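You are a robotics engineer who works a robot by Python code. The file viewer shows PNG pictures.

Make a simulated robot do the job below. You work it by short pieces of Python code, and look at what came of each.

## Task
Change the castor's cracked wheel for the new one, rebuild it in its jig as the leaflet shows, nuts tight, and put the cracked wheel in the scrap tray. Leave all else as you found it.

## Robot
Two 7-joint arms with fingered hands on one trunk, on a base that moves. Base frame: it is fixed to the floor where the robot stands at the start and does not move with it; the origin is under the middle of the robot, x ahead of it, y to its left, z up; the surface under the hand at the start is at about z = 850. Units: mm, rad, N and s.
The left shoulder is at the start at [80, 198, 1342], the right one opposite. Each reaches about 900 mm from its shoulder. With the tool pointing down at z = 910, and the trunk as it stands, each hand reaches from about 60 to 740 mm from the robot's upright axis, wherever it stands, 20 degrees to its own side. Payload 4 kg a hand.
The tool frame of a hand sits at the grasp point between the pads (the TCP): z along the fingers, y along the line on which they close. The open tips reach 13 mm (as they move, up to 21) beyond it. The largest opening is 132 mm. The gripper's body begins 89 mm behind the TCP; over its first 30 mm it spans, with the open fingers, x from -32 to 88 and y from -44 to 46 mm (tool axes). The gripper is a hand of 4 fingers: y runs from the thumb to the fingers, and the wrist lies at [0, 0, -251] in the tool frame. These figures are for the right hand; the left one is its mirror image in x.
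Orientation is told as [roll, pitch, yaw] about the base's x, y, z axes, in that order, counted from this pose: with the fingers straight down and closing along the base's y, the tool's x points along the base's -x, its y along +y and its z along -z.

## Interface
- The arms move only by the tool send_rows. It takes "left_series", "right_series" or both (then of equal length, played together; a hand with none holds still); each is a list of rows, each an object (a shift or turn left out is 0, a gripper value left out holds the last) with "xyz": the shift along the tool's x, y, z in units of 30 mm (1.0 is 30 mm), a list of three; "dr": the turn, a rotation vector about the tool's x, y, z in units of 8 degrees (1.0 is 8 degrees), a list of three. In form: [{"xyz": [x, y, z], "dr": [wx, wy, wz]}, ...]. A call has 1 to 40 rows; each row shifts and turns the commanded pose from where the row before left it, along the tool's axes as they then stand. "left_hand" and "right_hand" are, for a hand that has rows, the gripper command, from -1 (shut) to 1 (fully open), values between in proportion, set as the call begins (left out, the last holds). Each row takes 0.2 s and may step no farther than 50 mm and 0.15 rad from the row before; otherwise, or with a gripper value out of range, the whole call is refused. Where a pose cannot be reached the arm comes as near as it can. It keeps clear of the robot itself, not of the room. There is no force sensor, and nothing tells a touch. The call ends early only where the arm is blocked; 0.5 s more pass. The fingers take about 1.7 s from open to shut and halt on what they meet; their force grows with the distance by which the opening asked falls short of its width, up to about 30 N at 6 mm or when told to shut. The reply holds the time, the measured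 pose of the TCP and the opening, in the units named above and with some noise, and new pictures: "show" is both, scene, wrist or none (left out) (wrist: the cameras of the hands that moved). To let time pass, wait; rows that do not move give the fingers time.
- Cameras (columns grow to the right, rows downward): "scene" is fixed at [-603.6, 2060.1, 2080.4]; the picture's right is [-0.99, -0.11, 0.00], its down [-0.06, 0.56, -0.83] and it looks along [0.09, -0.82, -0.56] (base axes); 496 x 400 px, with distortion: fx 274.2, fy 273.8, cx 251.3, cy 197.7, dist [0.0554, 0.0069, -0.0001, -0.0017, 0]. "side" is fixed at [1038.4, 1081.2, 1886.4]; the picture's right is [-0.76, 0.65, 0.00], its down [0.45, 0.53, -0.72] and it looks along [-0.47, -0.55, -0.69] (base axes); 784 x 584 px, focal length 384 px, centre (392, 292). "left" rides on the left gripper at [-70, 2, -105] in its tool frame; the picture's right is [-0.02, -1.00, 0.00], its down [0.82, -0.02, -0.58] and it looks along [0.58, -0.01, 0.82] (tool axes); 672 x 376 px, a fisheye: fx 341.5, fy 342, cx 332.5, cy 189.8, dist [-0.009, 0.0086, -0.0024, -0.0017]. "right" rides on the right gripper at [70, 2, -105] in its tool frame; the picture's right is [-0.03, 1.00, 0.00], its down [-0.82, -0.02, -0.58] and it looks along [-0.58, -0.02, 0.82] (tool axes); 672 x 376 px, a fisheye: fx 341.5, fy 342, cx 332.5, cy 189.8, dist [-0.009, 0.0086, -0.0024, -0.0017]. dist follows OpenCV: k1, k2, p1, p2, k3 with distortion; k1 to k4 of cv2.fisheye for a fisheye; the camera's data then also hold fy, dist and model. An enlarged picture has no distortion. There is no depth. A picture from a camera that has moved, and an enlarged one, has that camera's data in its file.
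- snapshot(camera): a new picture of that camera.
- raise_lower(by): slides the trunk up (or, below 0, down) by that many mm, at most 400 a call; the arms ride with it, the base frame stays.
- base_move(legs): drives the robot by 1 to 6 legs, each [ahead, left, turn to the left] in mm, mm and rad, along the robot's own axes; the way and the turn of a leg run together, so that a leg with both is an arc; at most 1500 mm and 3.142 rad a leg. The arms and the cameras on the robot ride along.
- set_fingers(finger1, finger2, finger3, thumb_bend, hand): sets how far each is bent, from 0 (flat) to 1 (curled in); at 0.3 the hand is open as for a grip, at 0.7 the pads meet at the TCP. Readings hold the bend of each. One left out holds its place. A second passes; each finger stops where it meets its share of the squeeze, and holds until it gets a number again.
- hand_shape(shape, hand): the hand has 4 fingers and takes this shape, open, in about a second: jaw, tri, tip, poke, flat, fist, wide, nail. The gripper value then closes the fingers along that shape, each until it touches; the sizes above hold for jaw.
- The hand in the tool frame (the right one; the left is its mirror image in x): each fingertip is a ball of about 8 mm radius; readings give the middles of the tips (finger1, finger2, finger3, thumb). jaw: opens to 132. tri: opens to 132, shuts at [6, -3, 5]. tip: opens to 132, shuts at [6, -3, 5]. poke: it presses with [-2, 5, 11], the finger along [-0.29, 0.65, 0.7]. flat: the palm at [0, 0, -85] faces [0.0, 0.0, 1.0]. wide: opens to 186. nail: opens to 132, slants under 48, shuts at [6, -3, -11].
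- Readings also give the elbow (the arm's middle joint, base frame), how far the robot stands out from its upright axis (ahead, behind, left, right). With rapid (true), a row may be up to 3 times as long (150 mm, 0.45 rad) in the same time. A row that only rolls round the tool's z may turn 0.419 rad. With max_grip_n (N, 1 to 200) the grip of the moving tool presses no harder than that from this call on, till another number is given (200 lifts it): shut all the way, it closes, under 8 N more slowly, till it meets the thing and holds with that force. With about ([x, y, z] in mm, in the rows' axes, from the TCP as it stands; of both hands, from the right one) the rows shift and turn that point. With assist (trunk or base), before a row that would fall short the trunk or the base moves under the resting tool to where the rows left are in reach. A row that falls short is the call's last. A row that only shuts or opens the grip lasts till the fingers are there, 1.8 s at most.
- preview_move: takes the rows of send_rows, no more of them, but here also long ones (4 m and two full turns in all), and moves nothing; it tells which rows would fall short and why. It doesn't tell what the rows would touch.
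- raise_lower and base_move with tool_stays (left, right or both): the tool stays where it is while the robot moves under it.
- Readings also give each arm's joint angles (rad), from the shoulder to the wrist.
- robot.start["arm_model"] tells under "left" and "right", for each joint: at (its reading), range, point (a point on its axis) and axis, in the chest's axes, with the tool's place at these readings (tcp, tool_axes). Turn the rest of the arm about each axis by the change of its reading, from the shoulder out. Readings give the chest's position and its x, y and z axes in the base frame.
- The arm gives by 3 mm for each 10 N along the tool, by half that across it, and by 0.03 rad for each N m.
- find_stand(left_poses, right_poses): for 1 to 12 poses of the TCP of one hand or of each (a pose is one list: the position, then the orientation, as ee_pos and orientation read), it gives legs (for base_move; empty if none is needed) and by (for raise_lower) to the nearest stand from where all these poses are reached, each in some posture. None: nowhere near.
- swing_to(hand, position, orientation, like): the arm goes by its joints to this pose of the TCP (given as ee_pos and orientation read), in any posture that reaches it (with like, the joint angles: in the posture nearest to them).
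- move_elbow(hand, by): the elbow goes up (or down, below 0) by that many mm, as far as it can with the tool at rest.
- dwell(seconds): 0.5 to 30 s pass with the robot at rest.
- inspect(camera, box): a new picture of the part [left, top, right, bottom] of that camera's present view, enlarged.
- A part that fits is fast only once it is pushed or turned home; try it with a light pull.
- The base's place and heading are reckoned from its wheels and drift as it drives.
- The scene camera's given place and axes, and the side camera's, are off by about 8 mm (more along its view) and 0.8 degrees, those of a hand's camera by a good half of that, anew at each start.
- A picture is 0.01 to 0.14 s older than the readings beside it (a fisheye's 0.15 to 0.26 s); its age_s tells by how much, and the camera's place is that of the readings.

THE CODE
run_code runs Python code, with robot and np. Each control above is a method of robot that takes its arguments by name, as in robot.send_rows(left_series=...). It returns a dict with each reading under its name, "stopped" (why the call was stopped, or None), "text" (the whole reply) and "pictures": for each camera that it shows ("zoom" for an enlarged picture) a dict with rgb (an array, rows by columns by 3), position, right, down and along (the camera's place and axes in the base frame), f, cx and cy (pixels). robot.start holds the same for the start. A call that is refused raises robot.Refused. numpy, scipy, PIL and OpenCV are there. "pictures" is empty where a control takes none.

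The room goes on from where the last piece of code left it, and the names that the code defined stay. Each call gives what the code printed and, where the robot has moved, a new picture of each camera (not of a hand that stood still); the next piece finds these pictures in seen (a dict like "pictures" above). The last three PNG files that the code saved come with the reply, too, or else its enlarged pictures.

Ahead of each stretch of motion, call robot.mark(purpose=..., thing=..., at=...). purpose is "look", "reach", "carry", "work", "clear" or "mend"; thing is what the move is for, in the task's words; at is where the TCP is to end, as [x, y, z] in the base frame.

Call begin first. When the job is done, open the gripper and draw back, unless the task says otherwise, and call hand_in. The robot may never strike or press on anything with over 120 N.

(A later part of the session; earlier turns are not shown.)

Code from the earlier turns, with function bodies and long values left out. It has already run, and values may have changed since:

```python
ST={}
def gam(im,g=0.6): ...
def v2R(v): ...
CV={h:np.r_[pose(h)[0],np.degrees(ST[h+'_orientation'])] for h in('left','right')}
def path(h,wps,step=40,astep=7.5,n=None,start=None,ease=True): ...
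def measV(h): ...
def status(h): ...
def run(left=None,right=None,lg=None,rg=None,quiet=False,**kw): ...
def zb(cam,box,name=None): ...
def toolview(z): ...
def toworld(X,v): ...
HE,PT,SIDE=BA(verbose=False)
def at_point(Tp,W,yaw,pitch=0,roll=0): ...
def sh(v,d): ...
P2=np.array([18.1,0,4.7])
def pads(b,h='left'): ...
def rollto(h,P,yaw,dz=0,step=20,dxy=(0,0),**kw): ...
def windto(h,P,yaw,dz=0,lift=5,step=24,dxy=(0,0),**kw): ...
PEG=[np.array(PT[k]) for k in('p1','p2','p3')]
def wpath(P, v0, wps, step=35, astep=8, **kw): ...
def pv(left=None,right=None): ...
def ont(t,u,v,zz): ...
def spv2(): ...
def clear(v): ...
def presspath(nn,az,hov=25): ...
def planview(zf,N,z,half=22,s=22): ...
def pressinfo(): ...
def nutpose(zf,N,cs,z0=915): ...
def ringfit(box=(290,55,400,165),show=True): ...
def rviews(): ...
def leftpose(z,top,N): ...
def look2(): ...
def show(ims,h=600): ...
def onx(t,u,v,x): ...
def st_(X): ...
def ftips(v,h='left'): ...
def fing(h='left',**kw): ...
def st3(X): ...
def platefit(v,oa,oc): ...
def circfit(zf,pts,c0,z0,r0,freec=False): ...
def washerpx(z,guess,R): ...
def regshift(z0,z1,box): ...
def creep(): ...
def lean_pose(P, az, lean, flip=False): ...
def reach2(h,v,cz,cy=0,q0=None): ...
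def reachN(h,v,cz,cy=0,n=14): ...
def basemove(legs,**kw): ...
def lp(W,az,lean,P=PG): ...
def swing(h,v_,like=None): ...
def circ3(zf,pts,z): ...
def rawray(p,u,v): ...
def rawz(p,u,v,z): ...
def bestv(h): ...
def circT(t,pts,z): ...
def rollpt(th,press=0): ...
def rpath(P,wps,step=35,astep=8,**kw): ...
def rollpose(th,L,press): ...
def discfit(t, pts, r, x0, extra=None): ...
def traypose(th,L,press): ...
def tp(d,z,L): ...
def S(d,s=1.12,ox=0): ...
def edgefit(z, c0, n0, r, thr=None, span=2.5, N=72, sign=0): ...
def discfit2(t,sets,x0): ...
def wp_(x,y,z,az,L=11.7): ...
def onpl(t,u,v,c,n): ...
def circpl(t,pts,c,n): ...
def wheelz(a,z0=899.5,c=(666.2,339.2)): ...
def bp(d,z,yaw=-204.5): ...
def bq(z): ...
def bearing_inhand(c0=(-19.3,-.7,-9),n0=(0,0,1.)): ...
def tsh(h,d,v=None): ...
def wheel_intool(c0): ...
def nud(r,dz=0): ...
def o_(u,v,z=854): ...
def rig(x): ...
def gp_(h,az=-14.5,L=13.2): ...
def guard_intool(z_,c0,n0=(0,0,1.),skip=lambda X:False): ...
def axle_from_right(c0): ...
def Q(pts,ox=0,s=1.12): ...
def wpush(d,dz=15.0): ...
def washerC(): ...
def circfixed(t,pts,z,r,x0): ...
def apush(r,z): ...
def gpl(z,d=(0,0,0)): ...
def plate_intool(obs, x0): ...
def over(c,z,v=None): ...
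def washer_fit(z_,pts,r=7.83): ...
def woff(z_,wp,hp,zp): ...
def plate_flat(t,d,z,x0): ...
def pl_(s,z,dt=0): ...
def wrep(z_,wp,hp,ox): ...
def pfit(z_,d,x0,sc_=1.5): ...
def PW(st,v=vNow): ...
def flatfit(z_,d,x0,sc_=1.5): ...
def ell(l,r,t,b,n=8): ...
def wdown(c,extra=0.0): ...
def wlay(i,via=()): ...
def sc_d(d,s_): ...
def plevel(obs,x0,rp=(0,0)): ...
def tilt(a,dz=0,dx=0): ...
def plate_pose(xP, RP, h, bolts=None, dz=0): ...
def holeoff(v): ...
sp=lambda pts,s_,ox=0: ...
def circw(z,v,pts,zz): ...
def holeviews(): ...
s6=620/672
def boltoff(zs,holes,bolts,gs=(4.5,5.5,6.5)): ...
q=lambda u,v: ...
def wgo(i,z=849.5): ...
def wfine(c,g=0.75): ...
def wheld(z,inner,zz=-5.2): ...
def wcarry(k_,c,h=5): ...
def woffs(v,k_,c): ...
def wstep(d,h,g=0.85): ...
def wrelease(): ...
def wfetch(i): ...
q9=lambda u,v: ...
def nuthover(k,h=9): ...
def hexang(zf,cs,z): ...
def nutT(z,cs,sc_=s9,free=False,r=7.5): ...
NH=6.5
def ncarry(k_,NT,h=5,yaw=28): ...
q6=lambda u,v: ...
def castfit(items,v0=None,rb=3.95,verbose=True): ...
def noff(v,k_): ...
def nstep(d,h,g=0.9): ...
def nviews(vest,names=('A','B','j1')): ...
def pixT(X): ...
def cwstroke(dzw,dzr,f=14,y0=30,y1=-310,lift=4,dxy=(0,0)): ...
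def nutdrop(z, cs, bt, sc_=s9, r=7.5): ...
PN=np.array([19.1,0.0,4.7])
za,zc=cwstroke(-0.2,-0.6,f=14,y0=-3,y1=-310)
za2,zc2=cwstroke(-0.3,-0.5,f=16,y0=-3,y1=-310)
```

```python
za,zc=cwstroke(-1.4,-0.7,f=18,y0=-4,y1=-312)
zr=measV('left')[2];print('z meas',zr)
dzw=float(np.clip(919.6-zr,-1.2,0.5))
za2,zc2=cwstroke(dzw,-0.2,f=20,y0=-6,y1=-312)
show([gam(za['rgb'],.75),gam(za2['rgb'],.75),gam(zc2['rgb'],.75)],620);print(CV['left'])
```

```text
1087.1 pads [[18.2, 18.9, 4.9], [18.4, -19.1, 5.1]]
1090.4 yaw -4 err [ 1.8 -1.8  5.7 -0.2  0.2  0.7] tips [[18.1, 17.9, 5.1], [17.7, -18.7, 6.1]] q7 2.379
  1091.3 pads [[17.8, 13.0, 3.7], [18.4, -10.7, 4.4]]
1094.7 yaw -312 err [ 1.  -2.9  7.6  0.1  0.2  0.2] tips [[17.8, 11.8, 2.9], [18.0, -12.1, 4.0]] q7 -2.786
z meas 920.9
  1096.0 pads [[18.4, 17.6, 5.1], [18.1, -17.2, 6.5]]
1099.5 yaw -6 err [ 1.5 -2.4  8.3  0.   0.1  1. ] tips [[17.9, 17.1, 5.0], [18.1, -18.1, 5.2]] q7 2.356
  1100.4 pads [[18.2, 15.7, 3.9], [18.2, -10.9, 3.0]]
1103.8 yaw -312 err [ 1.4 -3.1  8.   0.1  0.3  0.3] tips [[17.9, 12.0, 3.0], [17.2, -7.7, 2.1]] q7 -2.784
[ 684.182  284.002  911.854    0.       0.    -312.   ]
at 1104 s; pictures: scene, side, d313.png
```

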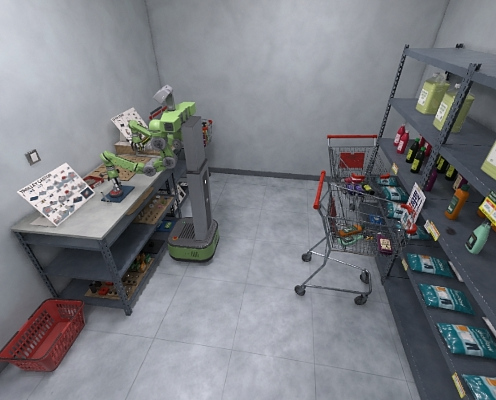

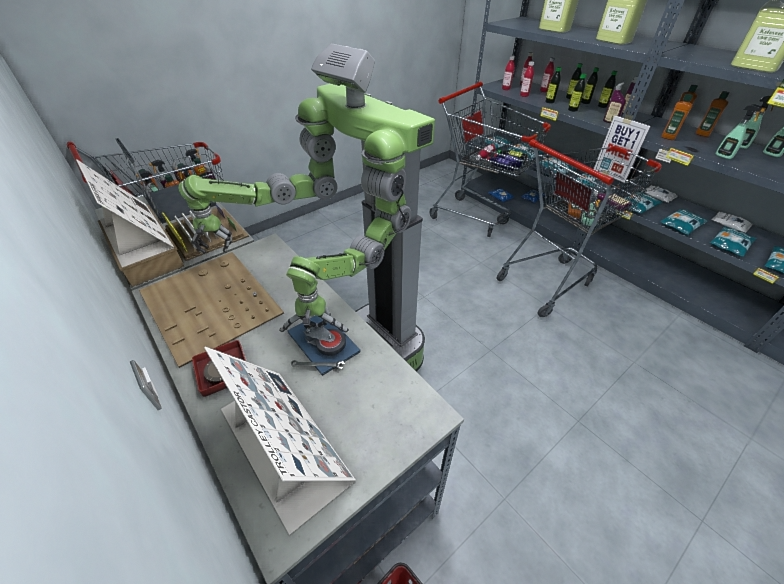

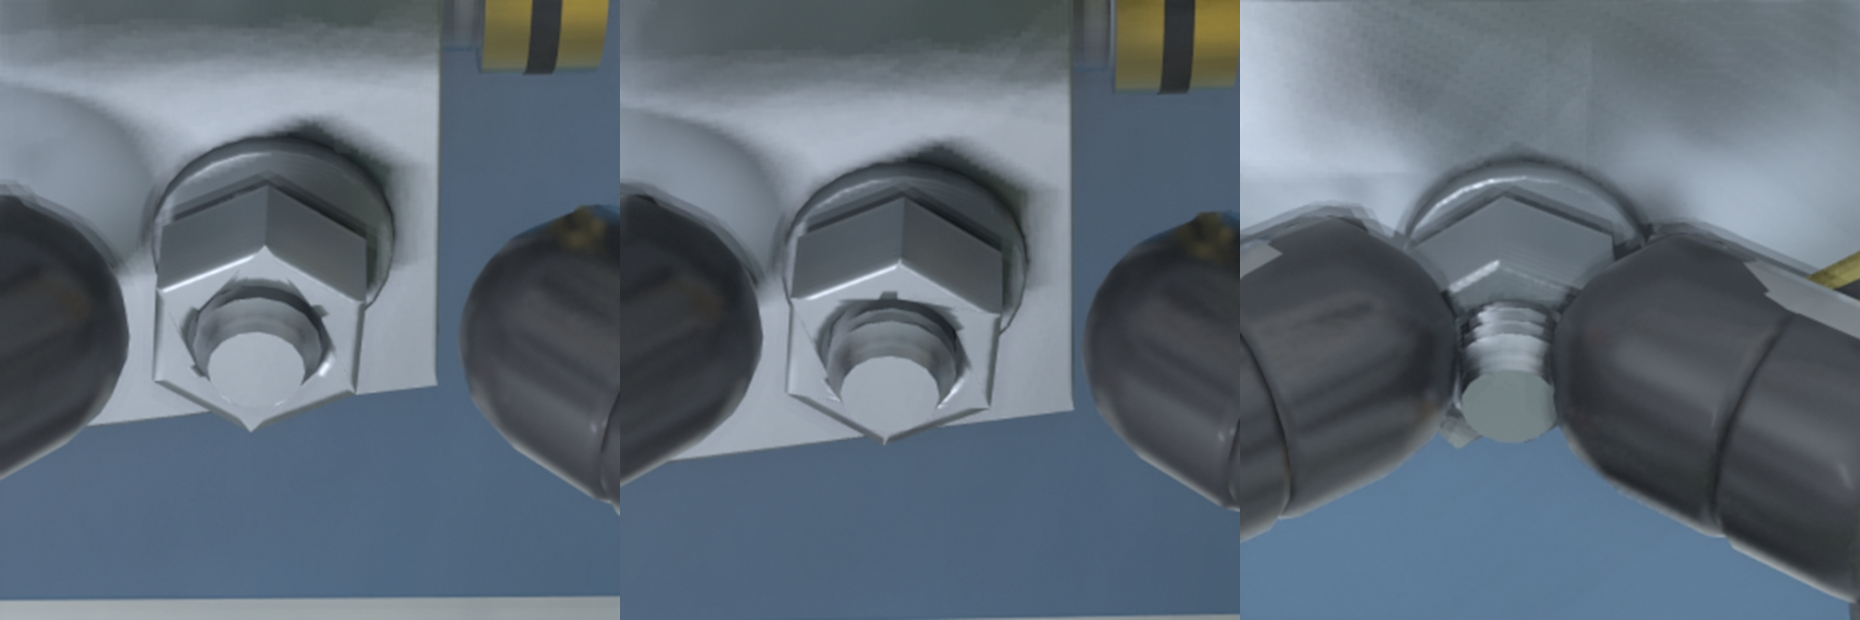

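```python
nutdrop(za,[(265,246),(364,302),(357,394),(251,432),(153,381),(157,290)],(256,371),sc_=s6)
nutdrop(za2,[(u-620,v_) for u,v_ in [(899,259),(1000,317),(992,408),(885,444),(785,394),(791,300)]],(889-620,393),sc_=s6)
pads(0.64)
zn=zb('left',[280,160,370,250]);show([gam(zn['rgb'],.75)],900);print(status('left'))
```

```text
nut top in tool [19.81  1.98  6.68] ang 2.9 tilt [0. 0.] res 0.09
bolt top in tool [19.81  1.98  3.83] nut top below bolt top 2.85
nut top in tool [19.53  1.03  5.09] ang 3.3 tilt [0. 0.] res 0.11
bolt top in tool [19.53  1.08  1.42] nut top below bolt top 3.67
  1105.1 pads [[18.0, 17.8, 4.7], [17.6, -17.6, 4.7]]
l cmd [ 684.2  284.   911.9    0.     0.  -312. ] err [ 1.22 -2.2   8.55  0.17  0.23  0.64] camerr [ 1.44 -2.45  7.93  0.08  0.07  0.5 ] w 192.0 q [0.236, -0.314, 1.286, 1.093, 1.318, -2.883, -2.78] chestz 1284.4
at 1105 s; pictures: scene, side, d314.png
```

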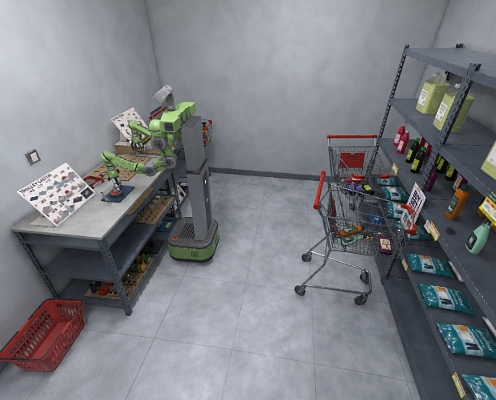

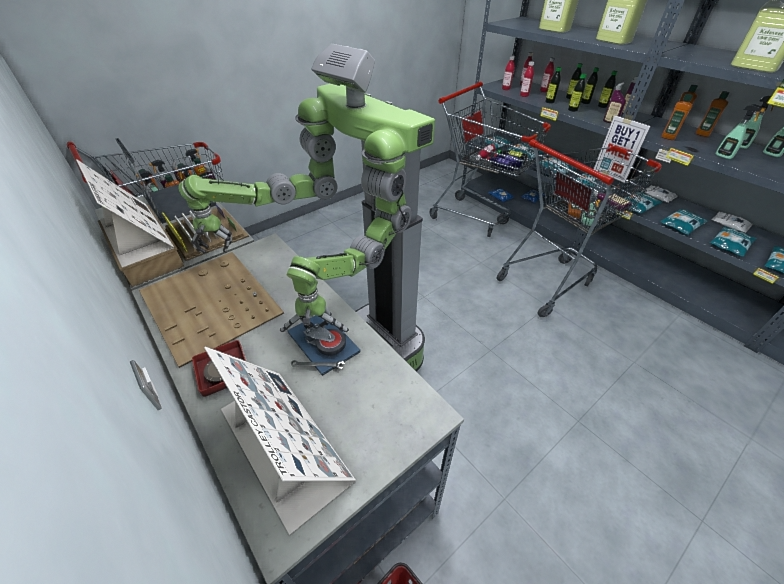

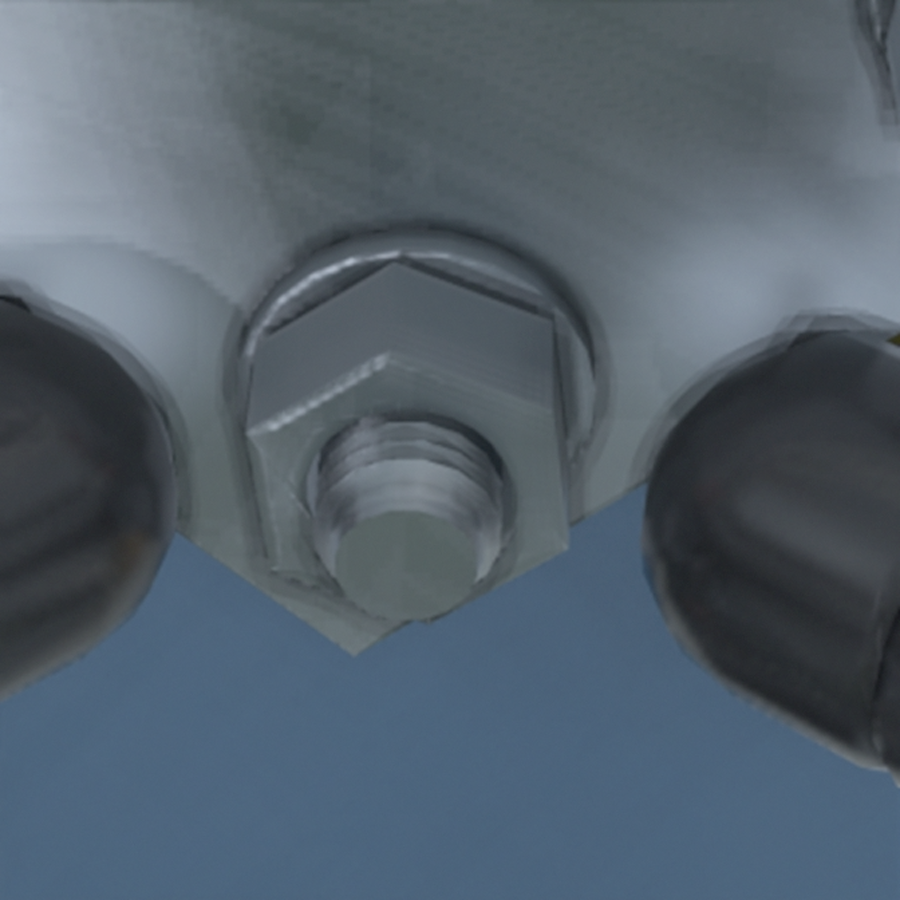

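```python
nutdrop(zn,[(389,353),(553,412),(569,548),(428,624),(272,572),(247,434)],(407,566))
```

```text
nut top in tool [18.27  0.4   5.11] ang -7.1 tilt [0. 0.] res 0.08
bolt top in tool [18.27  0.35  0.24] nut top below bolt top 4.87
at 1105 s; pictures: none, as the robot has not moved
```

```python
windto('left',PN,-3,dz=0.3,max_grip_n=18,lift=4)
pads(0.75)
rollto('left',PN,-314,dz=-0.3,step=22)
zc=zb('left',[280,160,370,250])
pads(0.625)
zn=zb('left',[280,160,370,250]);show([gam(zc['rgb'],.75),gam(zn['rgb'],.75)],900);print(status('left'))
```

```text
1108.4 yaw -3 err [ 1.9 -1.8  8.2  0.1  0.1  0.8] tips [[17.8, 16.7, 4.5], [18.3, -17.9, 6.1]] q7 2.384
  1109.3 pads [[18.4, 14.0, 4.5], [17.9, -10.6, 2.8]]
1112.7 yaw -314 err [ 2.9 -2.   9.7  0.1  0.3  0.4] tips [[17.8, 12.6, 3.3], [18.7, -6.8, 1.9]] q7 -2.813
  1114.0 pads [[18.0, 21.1, 4.6], [18.2, -21.2, 5.1]]
l cmd [ 684.7  283.5  911.9    0.     0.  -314. ] err [ 3.13 -1.35  9.95  0.11  0.29  0.75] camerr [ 4.03 -3.47  7.46  0.05  0.18  0.73] w 191.0 q [0.234, -0.312, 1.3, 1.075, 1.318, -2.882, -2.81] chestz 1282.4
at 1114 s; pictures: scene, side, d315.png
```

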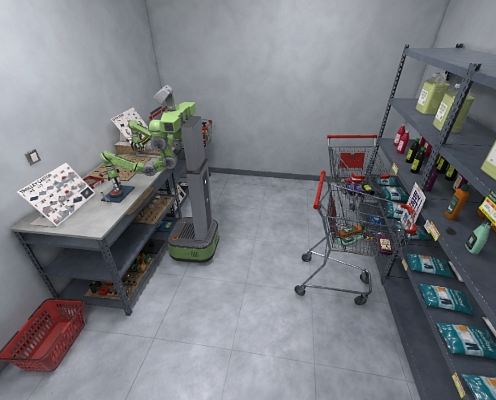

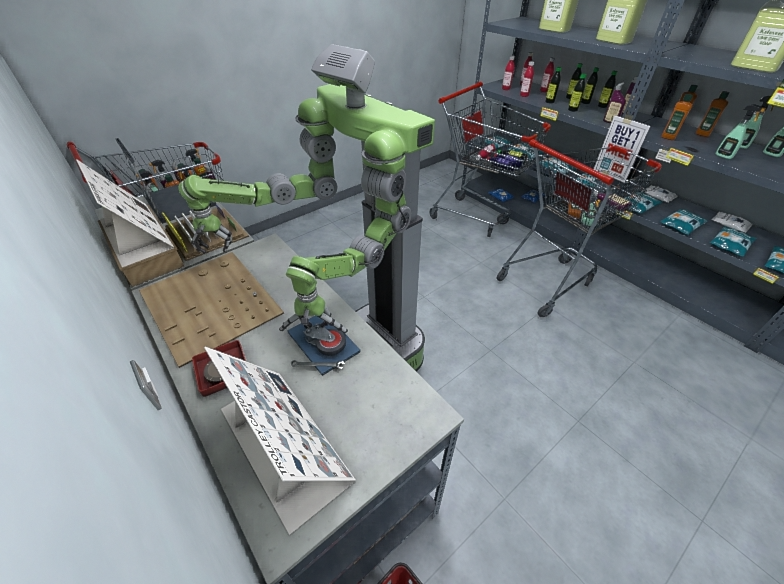

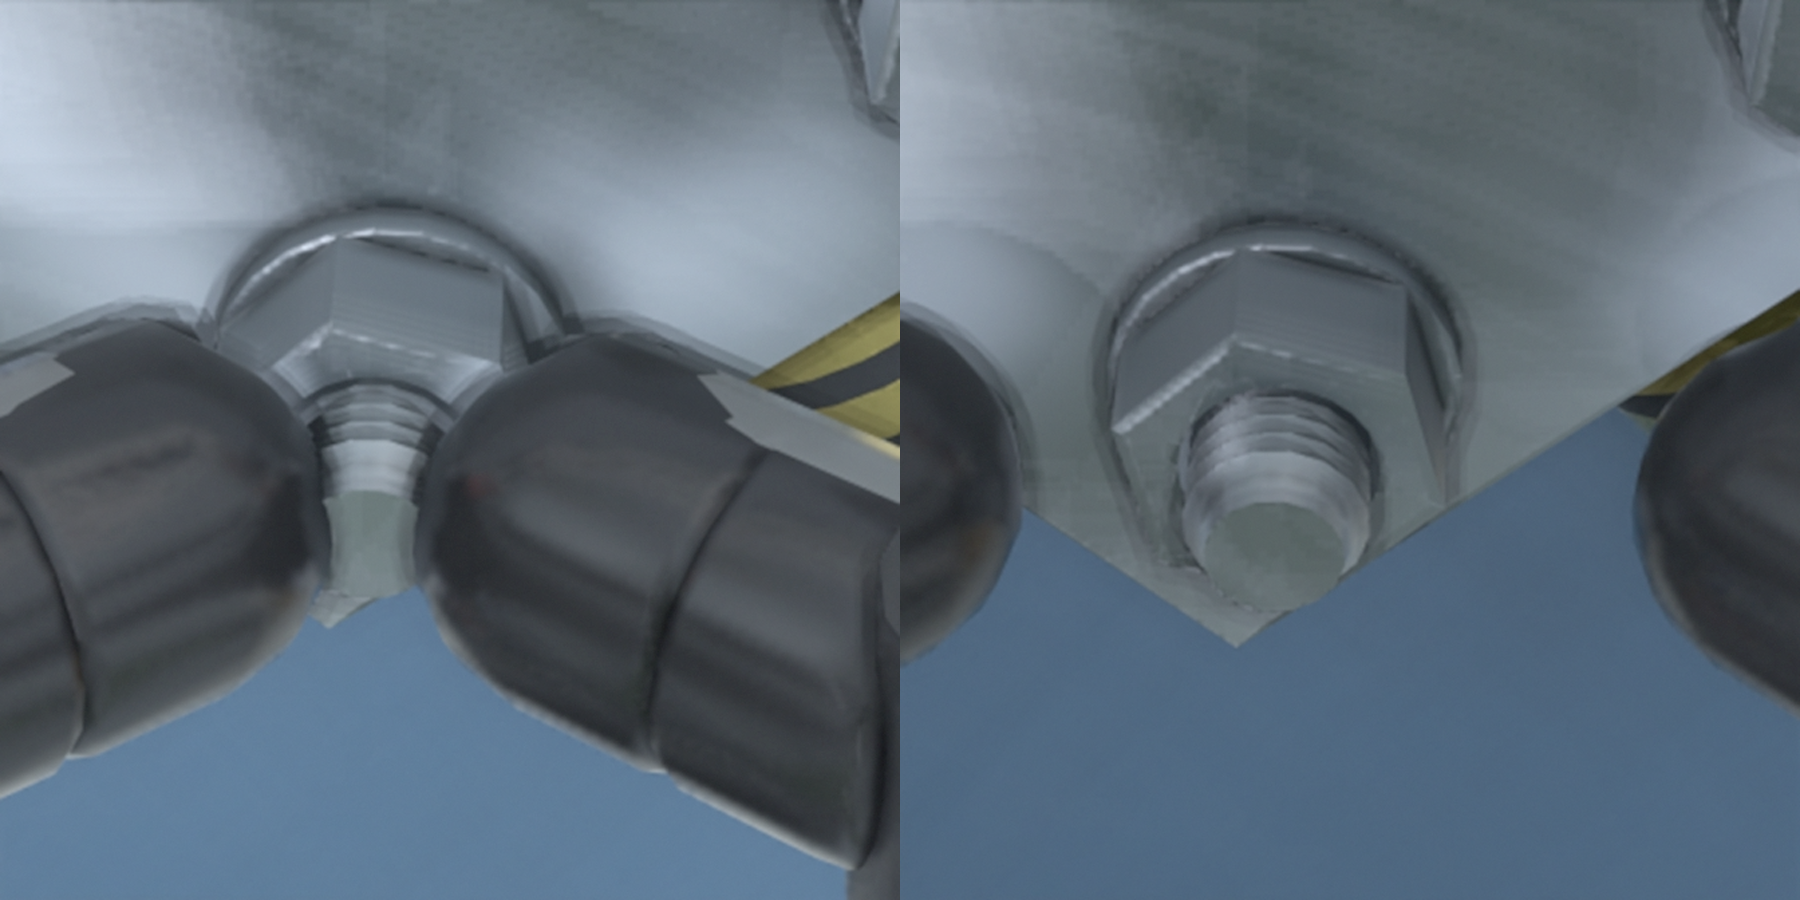

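```python
nutdrop(zn,[(u-900,v_) for u,v_ in [(1234,337),(1404,372),(1444,505),(1172,566),(1114,432)]],(1277-900,557))
```

```text
nut top in tool [19.91  1.67  8.69] ang -16.8 tilt [0. 0.] res 0.15
bolt top in tool [19.91  1.7   2.73] nut top below bolt top 5.96
at 1114 s; pictures: none, as the robot has not moved
```

```python
YP=-45;PEG[2][:2]=[748.4,-58.2];DN=np.array([4.2,0.0,7.5])
v=nuthover(2,9);W0=toworld(P2,CV['left']);W1=toworld(P2,v)
wps=[np.r_[W0+[0,0,14],0,0,-306],np.r_[W0+[12,-40,28],0,0,-260],np.r_[W1[0]-8,W1[1]+75,920,0,0,-85],np.r_[W1[0],W1[1]+6,W1[2]+16,0,0,-49],np.r_[W1,0,0,YP]]
robot.mark(purpose='reach',thing='third nut on its peg',at=list(v[:3].round(1)))
p=wpath(P2,CV['left'],wps,step=36,astep=19);print(len(p))
if True:
    run(left=p+[p[-1],p[-1]],rapid=True,max_grip_n=12)
    zn=zb('left',[280,150,370,240]);s_=robot.snapshot(camera='left')['pictures']['left'];show([gam(zn['rgb'],.75),s_['rgb']],620)
```

```text
16
1118.8 l cmd [757.  -71.  874.3   0.    0.  -45. ] err [5.6  0.4  5.45 0.11 0.06 0.48] camerr [ 7.35  1.83  5.27 -0.09 -0.07  0.51] w 190.2 q [-0.513, 0.319, 1.25, 0.056, 0.653, -1.984, 1.963] chestz 1277.4
at 1119 s; pictures: scene, left, side, d316.png
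```

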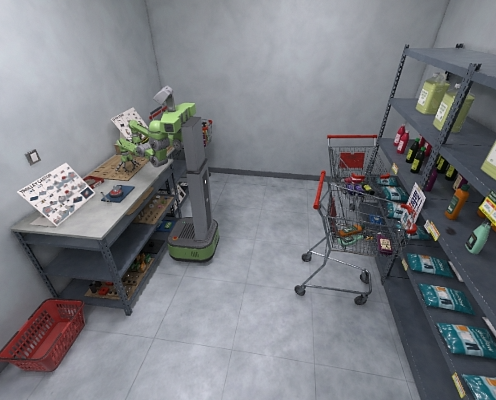

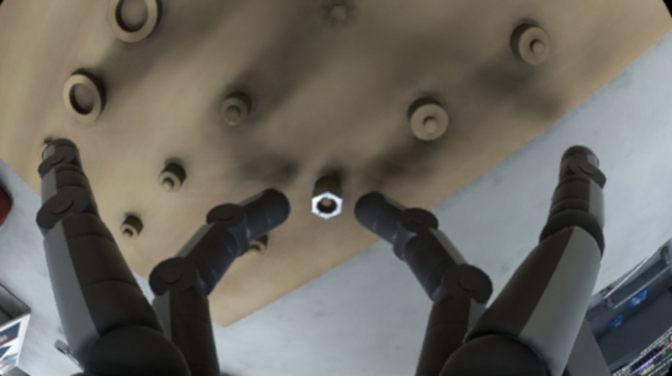

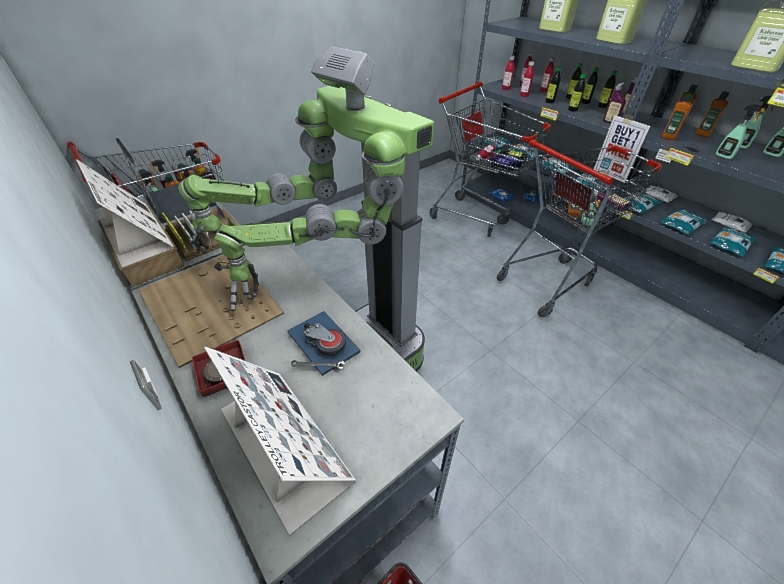

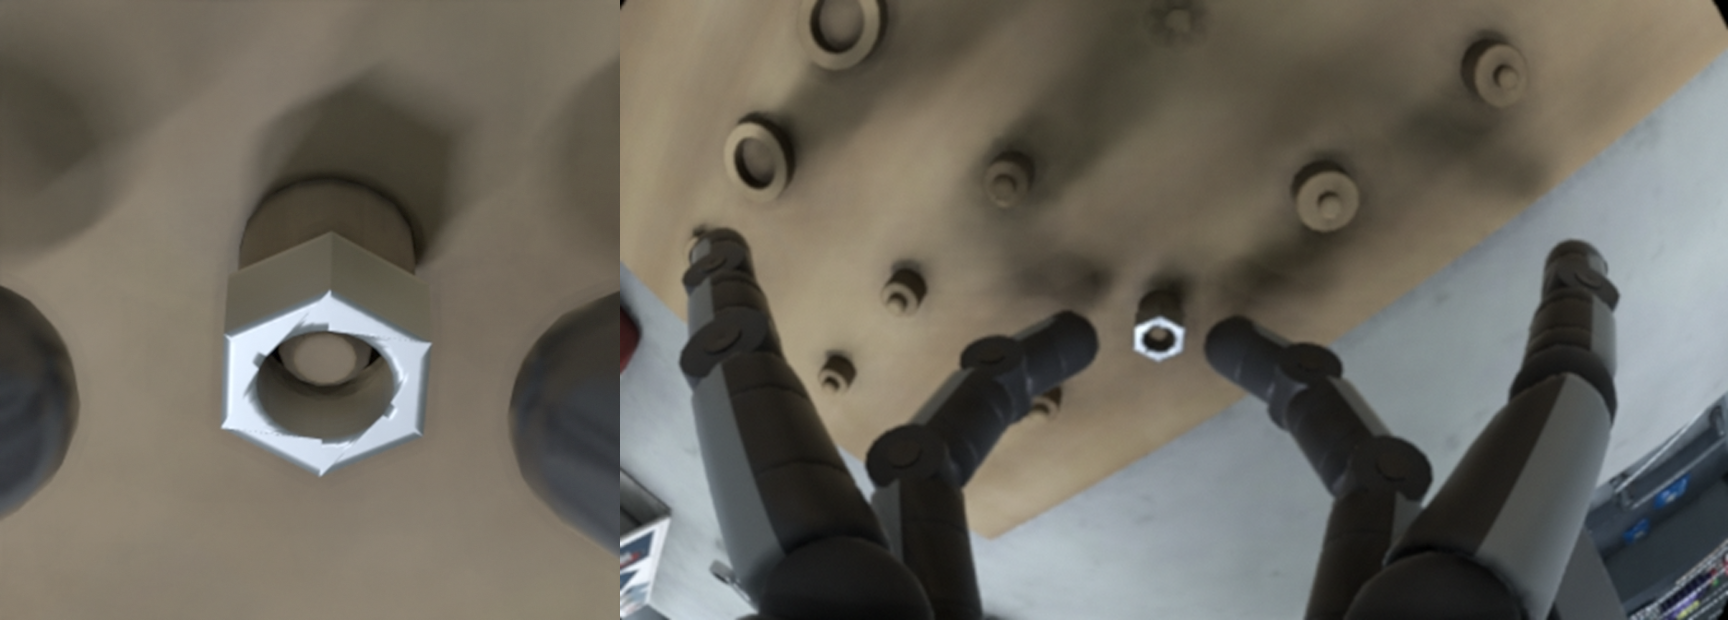

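```python
x=nutT(zn,[(330,290),(432,344),(423,435),(321,476),(221,428),(224,335)],sc_=s6)
v0=CV['left'].copy();d=v2R(v0)@(x[:3]-[19.8,-0.4,3.0]);print(d)
v=sh(v0,d);m=(v0+v)/2;m[:2]=v[:2]
robot.mark(purpose='reach',thing='third nut on its peg',at=list(v[:3].round(1)))
run(left=[m,v,v,v])
zn=zb('left',[280,160,370,250]);show([gam(zn['rgb'],.75)],900)
```

```text
nut top in tool [18.83 -2.3   8.19] ang 1.2 tilt [0. 0.] res 0.06
[-0.655 -2.029 -5.191]
1119.8 l cmd [756.3 -73.  869.1   0.    0.  -45. ] err [5.86 0.03 7.74 0.11 0.06 0.48] camerr [ 6.25  0.94  7.37 -0.1  -0.06  0.41] w 191.8 q [-0.518, 0.316, 1.229, 0.087, 0.66, -1.995, 1.974] chestz 1275.1
at 1120 s; pictures: scene, left, side, d317.png
```

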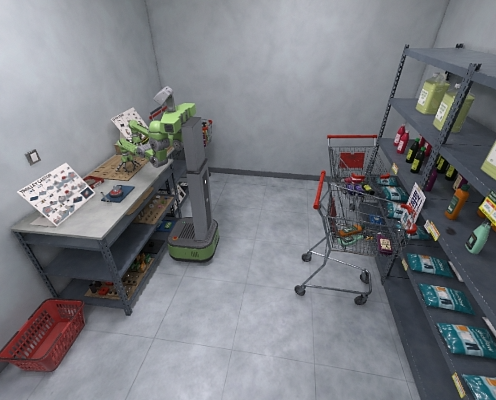

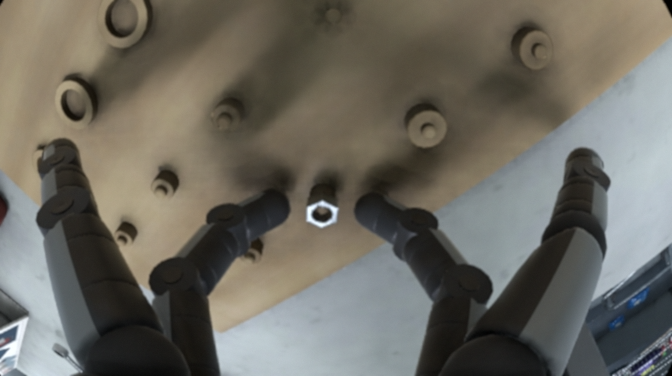

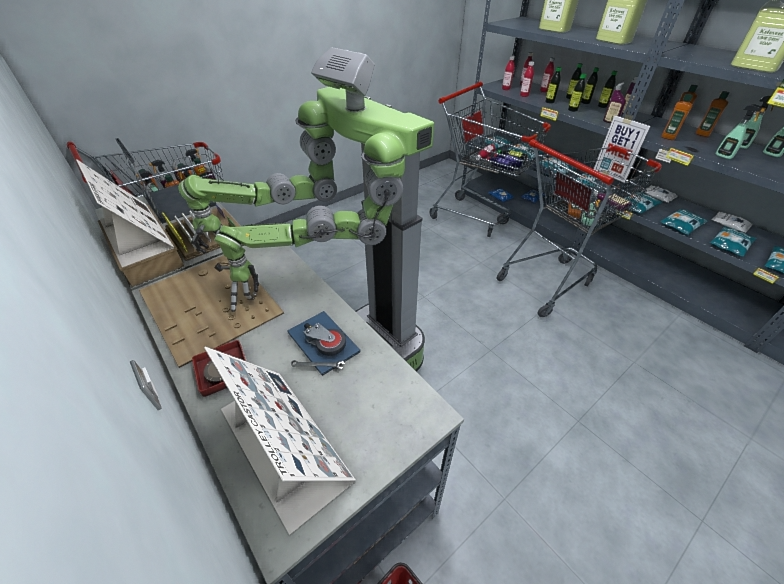

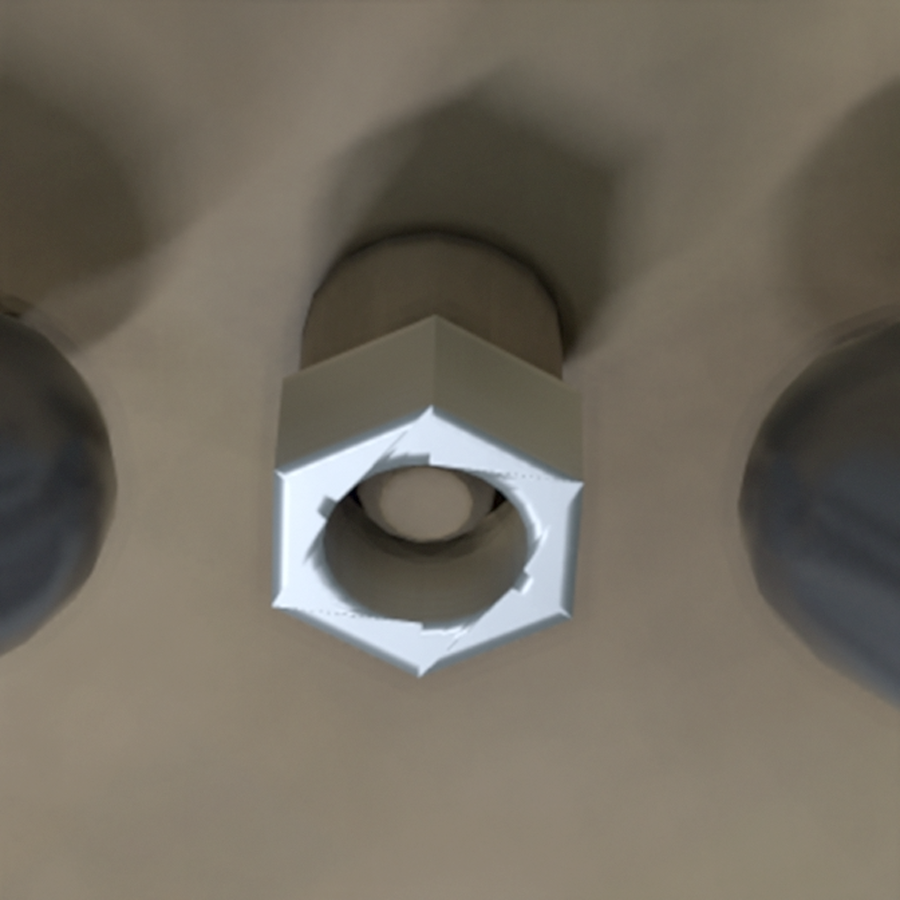

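```python
x=nutT(zn,[(432,405),(583,483),(571,617),(420,677),(271,606),(275,471)])
if abs(x[0]-19.4)<1.3 and abs(x[1]+0.4)<1.0 and abs(x[2]-3.0)<1.3:
    pads(0.75)
    z1=zb('left',[280,160,370,250])
    v=sh(CV['left'],[0,0,14])
    robot.mark(purpose='carry',thing='third nut off its peg',at=list(v[:3].round(1)))
    run(left=[sh(CV['left'],[0,0,5]),v,v,v])
    zn=zb('left',[280,160,370,250]);show([gam(z1['rgb'],.75),gam(zn['rgb'],.75)],900)
```

```text
nut top in tool [19.79 -0.33  3.45] ang 1.4 tilt [0. 0.] res 0.05
  1120.8 pads [[18.5, 12.0, 2.7], [17.5, -12.7, 3.2]]
1121.7 l cmd [756.3 -73.  883.1   0.    0.  -45. ] err [ 4.56 -0.87  7.34  0.    0.06  0.48] camerr [ 5.36 -0.45  5.78 -0.14 -0.06  0.45] w 193.4 q [-0.52, 0.326, 1.258, 0.068, 0.677, -2.026, 1.993] chestz 1275.1
at 1122 s; pictures: scene, left, side, d318.png
```

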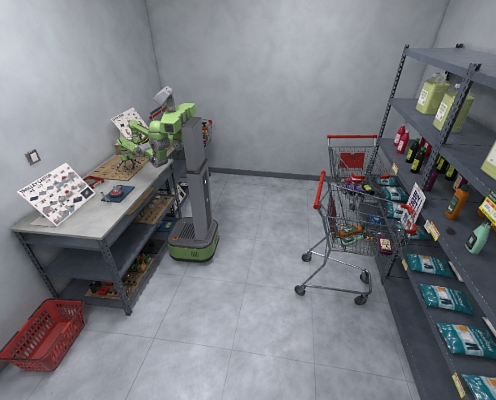

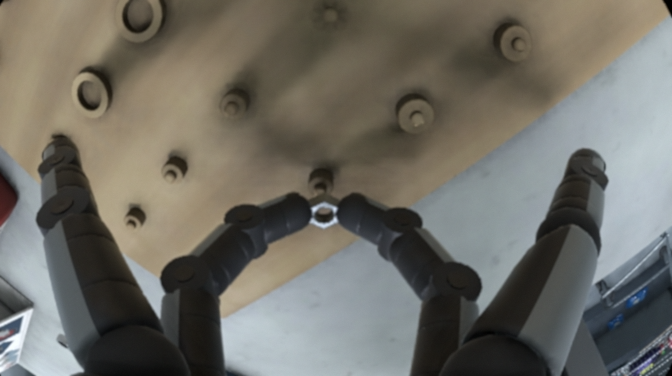

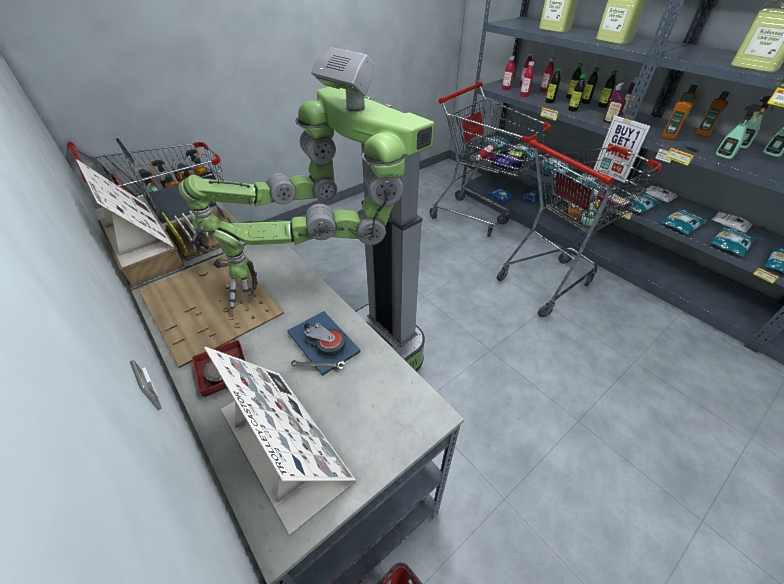

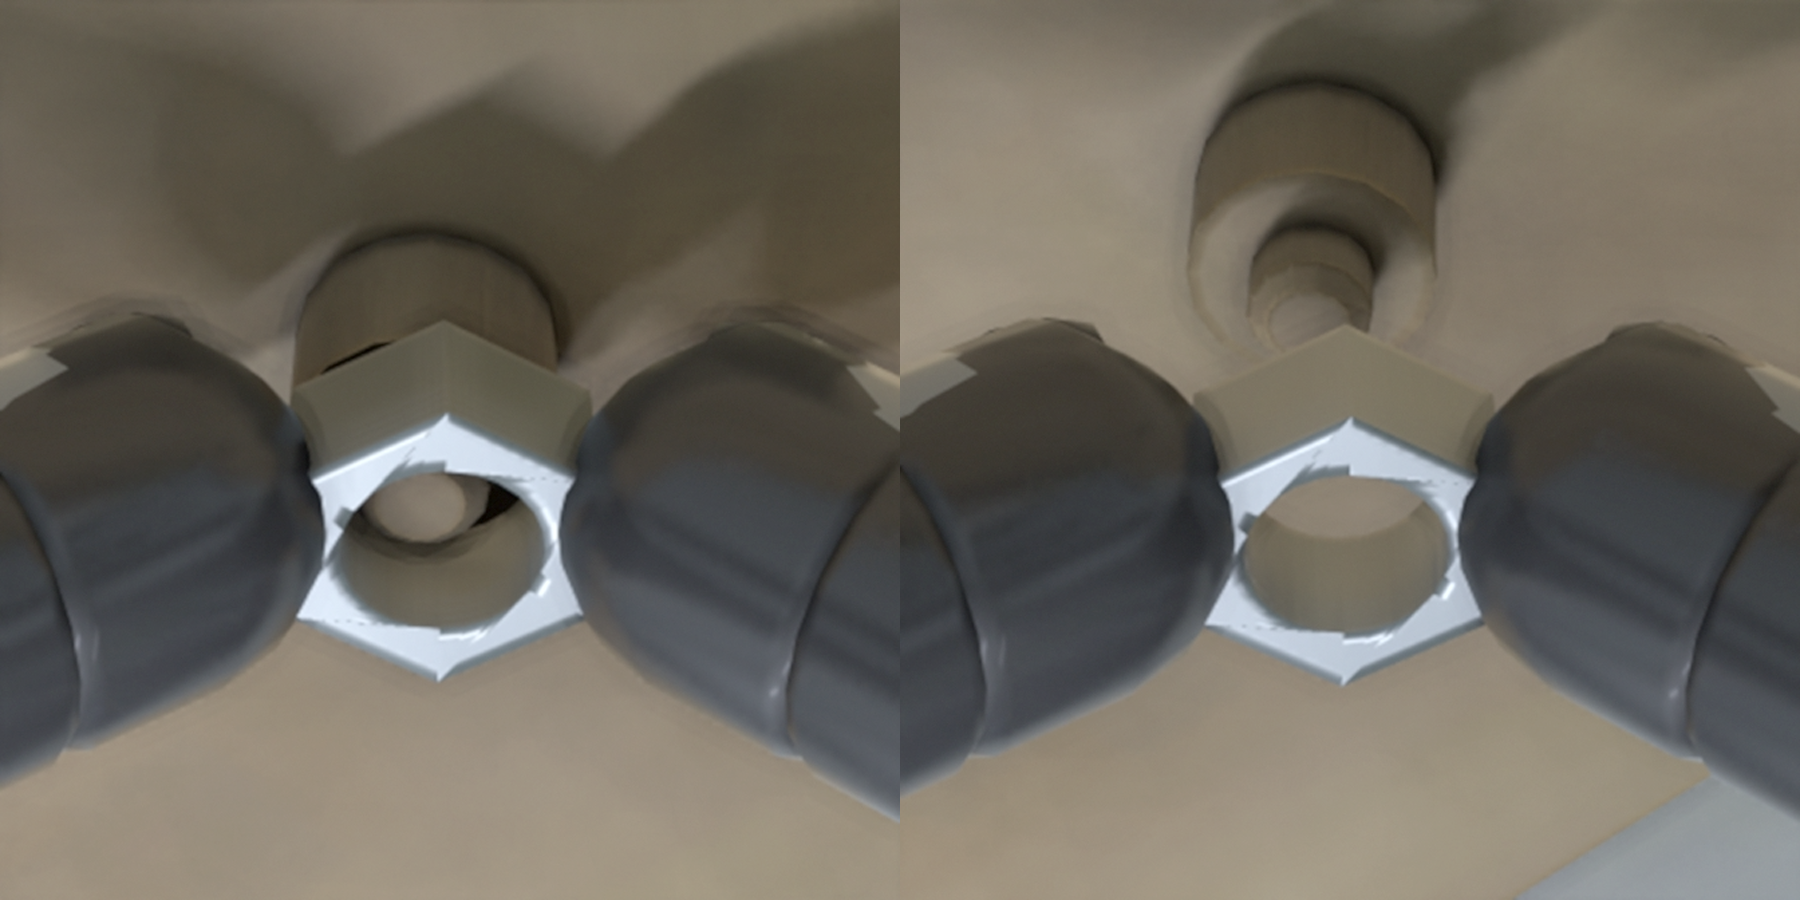

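```python
t=toolview(zn)
NT=(ont(t,*q9(451,417),2.3)+ont(t,*q9(442,686),2.3))/2;print(NT,np.linalg.norm(ont(t,*q9(451,417),2.3)-ont(t,*q9(442,686),2.3))/2)
DJ=np.array([2.0,0.7,5.5])
v=at_point(NT+[0,0,NH],PT['A']+[0,0,5]-DJ,44)
robot.mark(purpose='carry',thing='third nut onto axle bolt A',at=list(v[:3].round(1)))
c=CV['left'];mid=(c+v)/2;mid[2]=946
p=path('left',[mid,sh(v,[3,-16,9]),v],step=42);print(np.array(p).round(0)[:,:3].T)
run(left=p+[v,v])
vest=np.r_[CV['left'][:3]+DJ,CV['left'][3:]]
zs,zn=nviews(vest,('B','C','j3'))
```

```text
[19.373 -1.254  2.3  ] 7.398615987104608
[[753. 746. 740. 733. 726. 720. 714. 709. 704. 700. 695. 688. 681. 678.]
 [-55. -18.  18.  54.  89. 123. 156. 183. 208. 233. 259. 294. 335. 353.]
 [891. 907. 921. 932. 941. 945. 946. 946. 945. 945. 943. 941. 938. 928.]]
1124.7 l cmd [677.5 353.1 928.4   0.    0.   44. ] err [  26.36 -134.33   22.82   -0.06    0.06  -21.37] camerr [  26.43 -135.01   22.96   -0.08   -0.14  -21.32] w 193.3 q [0.073, -0.389, 1.682, 0.712, 1.127, -2.674, 3.025] chestz 1275.0
at 1125 s; pictures: scene, left, side, d319.png, d320.png
```

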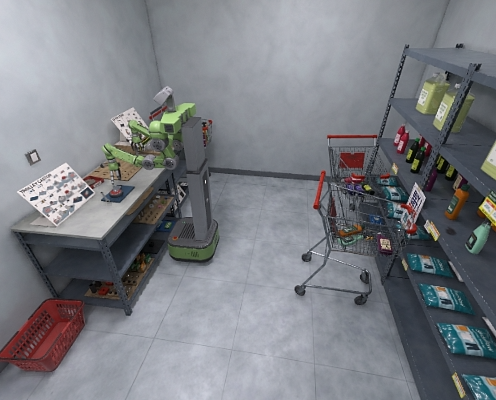

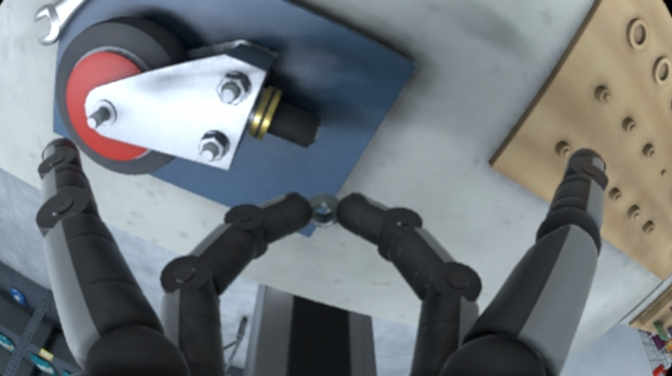

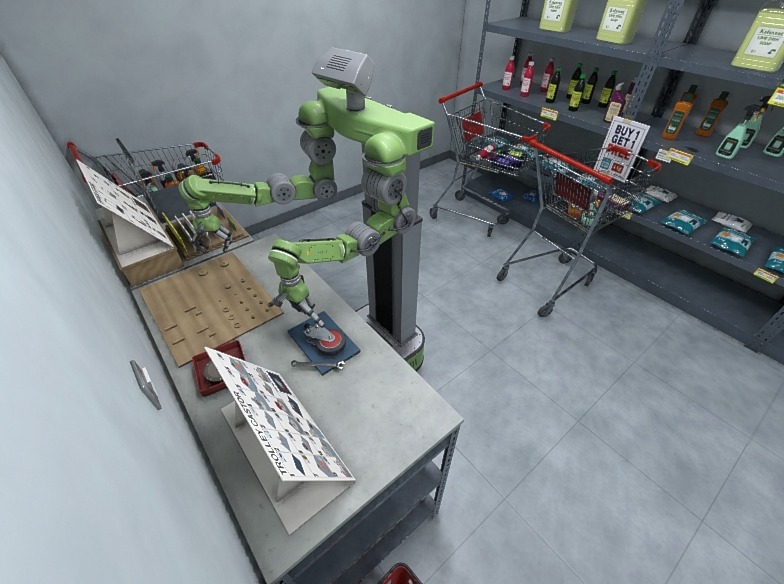

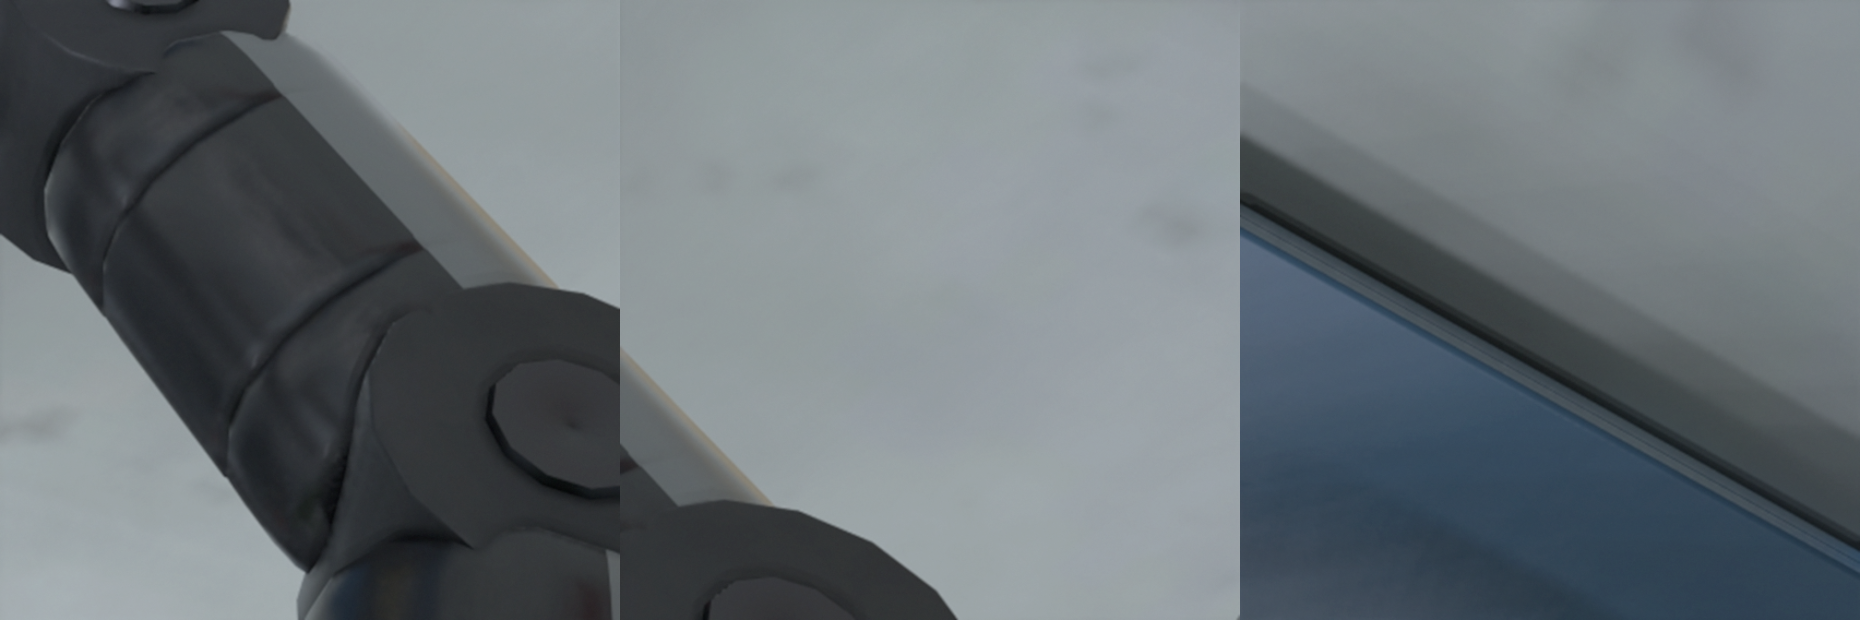

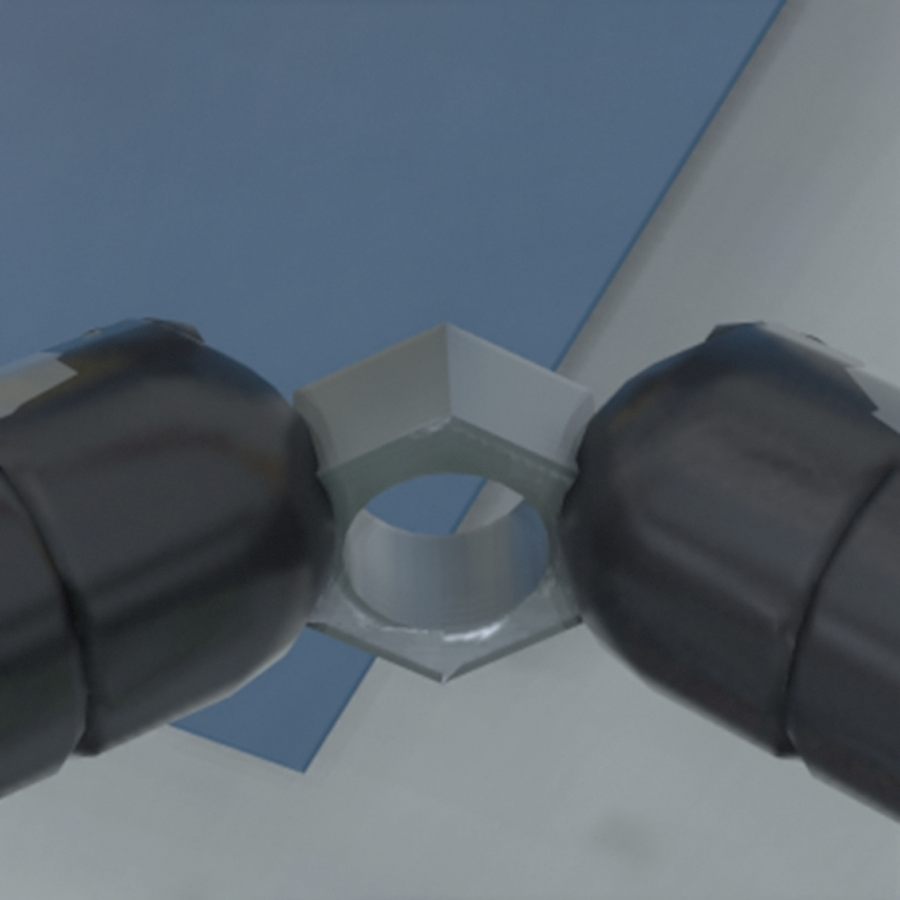

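```python
print(p[9]);r=robot.preview_move(left_series=[{'xyz':[0,0,0]}]);print('\n'.join(l for l in r['text'].split('\n') if 'fingertips' not in l)[:900])
```

```text
[699.902 232.519 944.582   0.      0.     25.642]
every row is in reach
at 1125 s; pictures: scene, side
```

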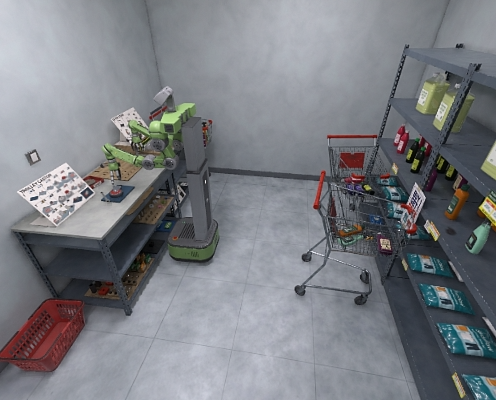

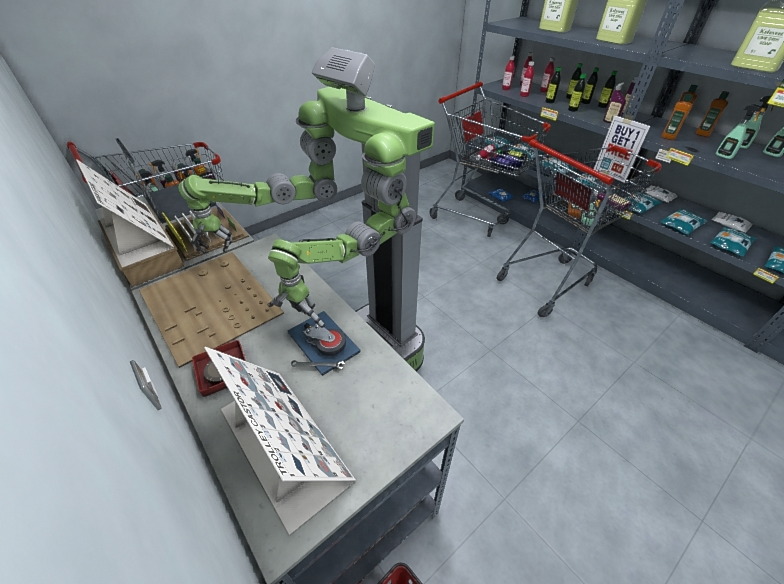

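```python
CV['left']=measV('left');DJ=np.array([0.0,2.0,-0.7])
v=at_point(NT+[0,0,NH],PT['A']+[0,0,7]-DJ,38)
c=CV['left'];mid=(c+v)/2;mid[2]=949;mid[5]=26
p=path('left',[mid,sh(v,[3,-14,7])-[0,0,0,0,0,3],v],step=36)
robot.mark(purpose='carry',thing='third nut onto axle bolt A',at=list(v[:3].round(1)))
if pv(left=p):
    run(left=p+[v,v])
    vest=np.r_[measV('left')[:3]+DJ,CV['left'][3:]]
    zs,zn=nviews(vest,('B','C','j2'))
```

```text
every row is in reach
1126.6 l cmd [681.  350.4 936.6   0.    0.   38. ] err [-1.17  0.72  2.22  0.17 -0.06  0.16] camerr [-0.27 -0.53  1.05  0.12 -0.14  0.22] w 193.4 q [0.401, -0.358, 1.642, 0.691, 1.058, -2.595, 2.901] chestz 1275.0
at 1127 s; pictures: scene, left, side, d321.png, d322.png
```

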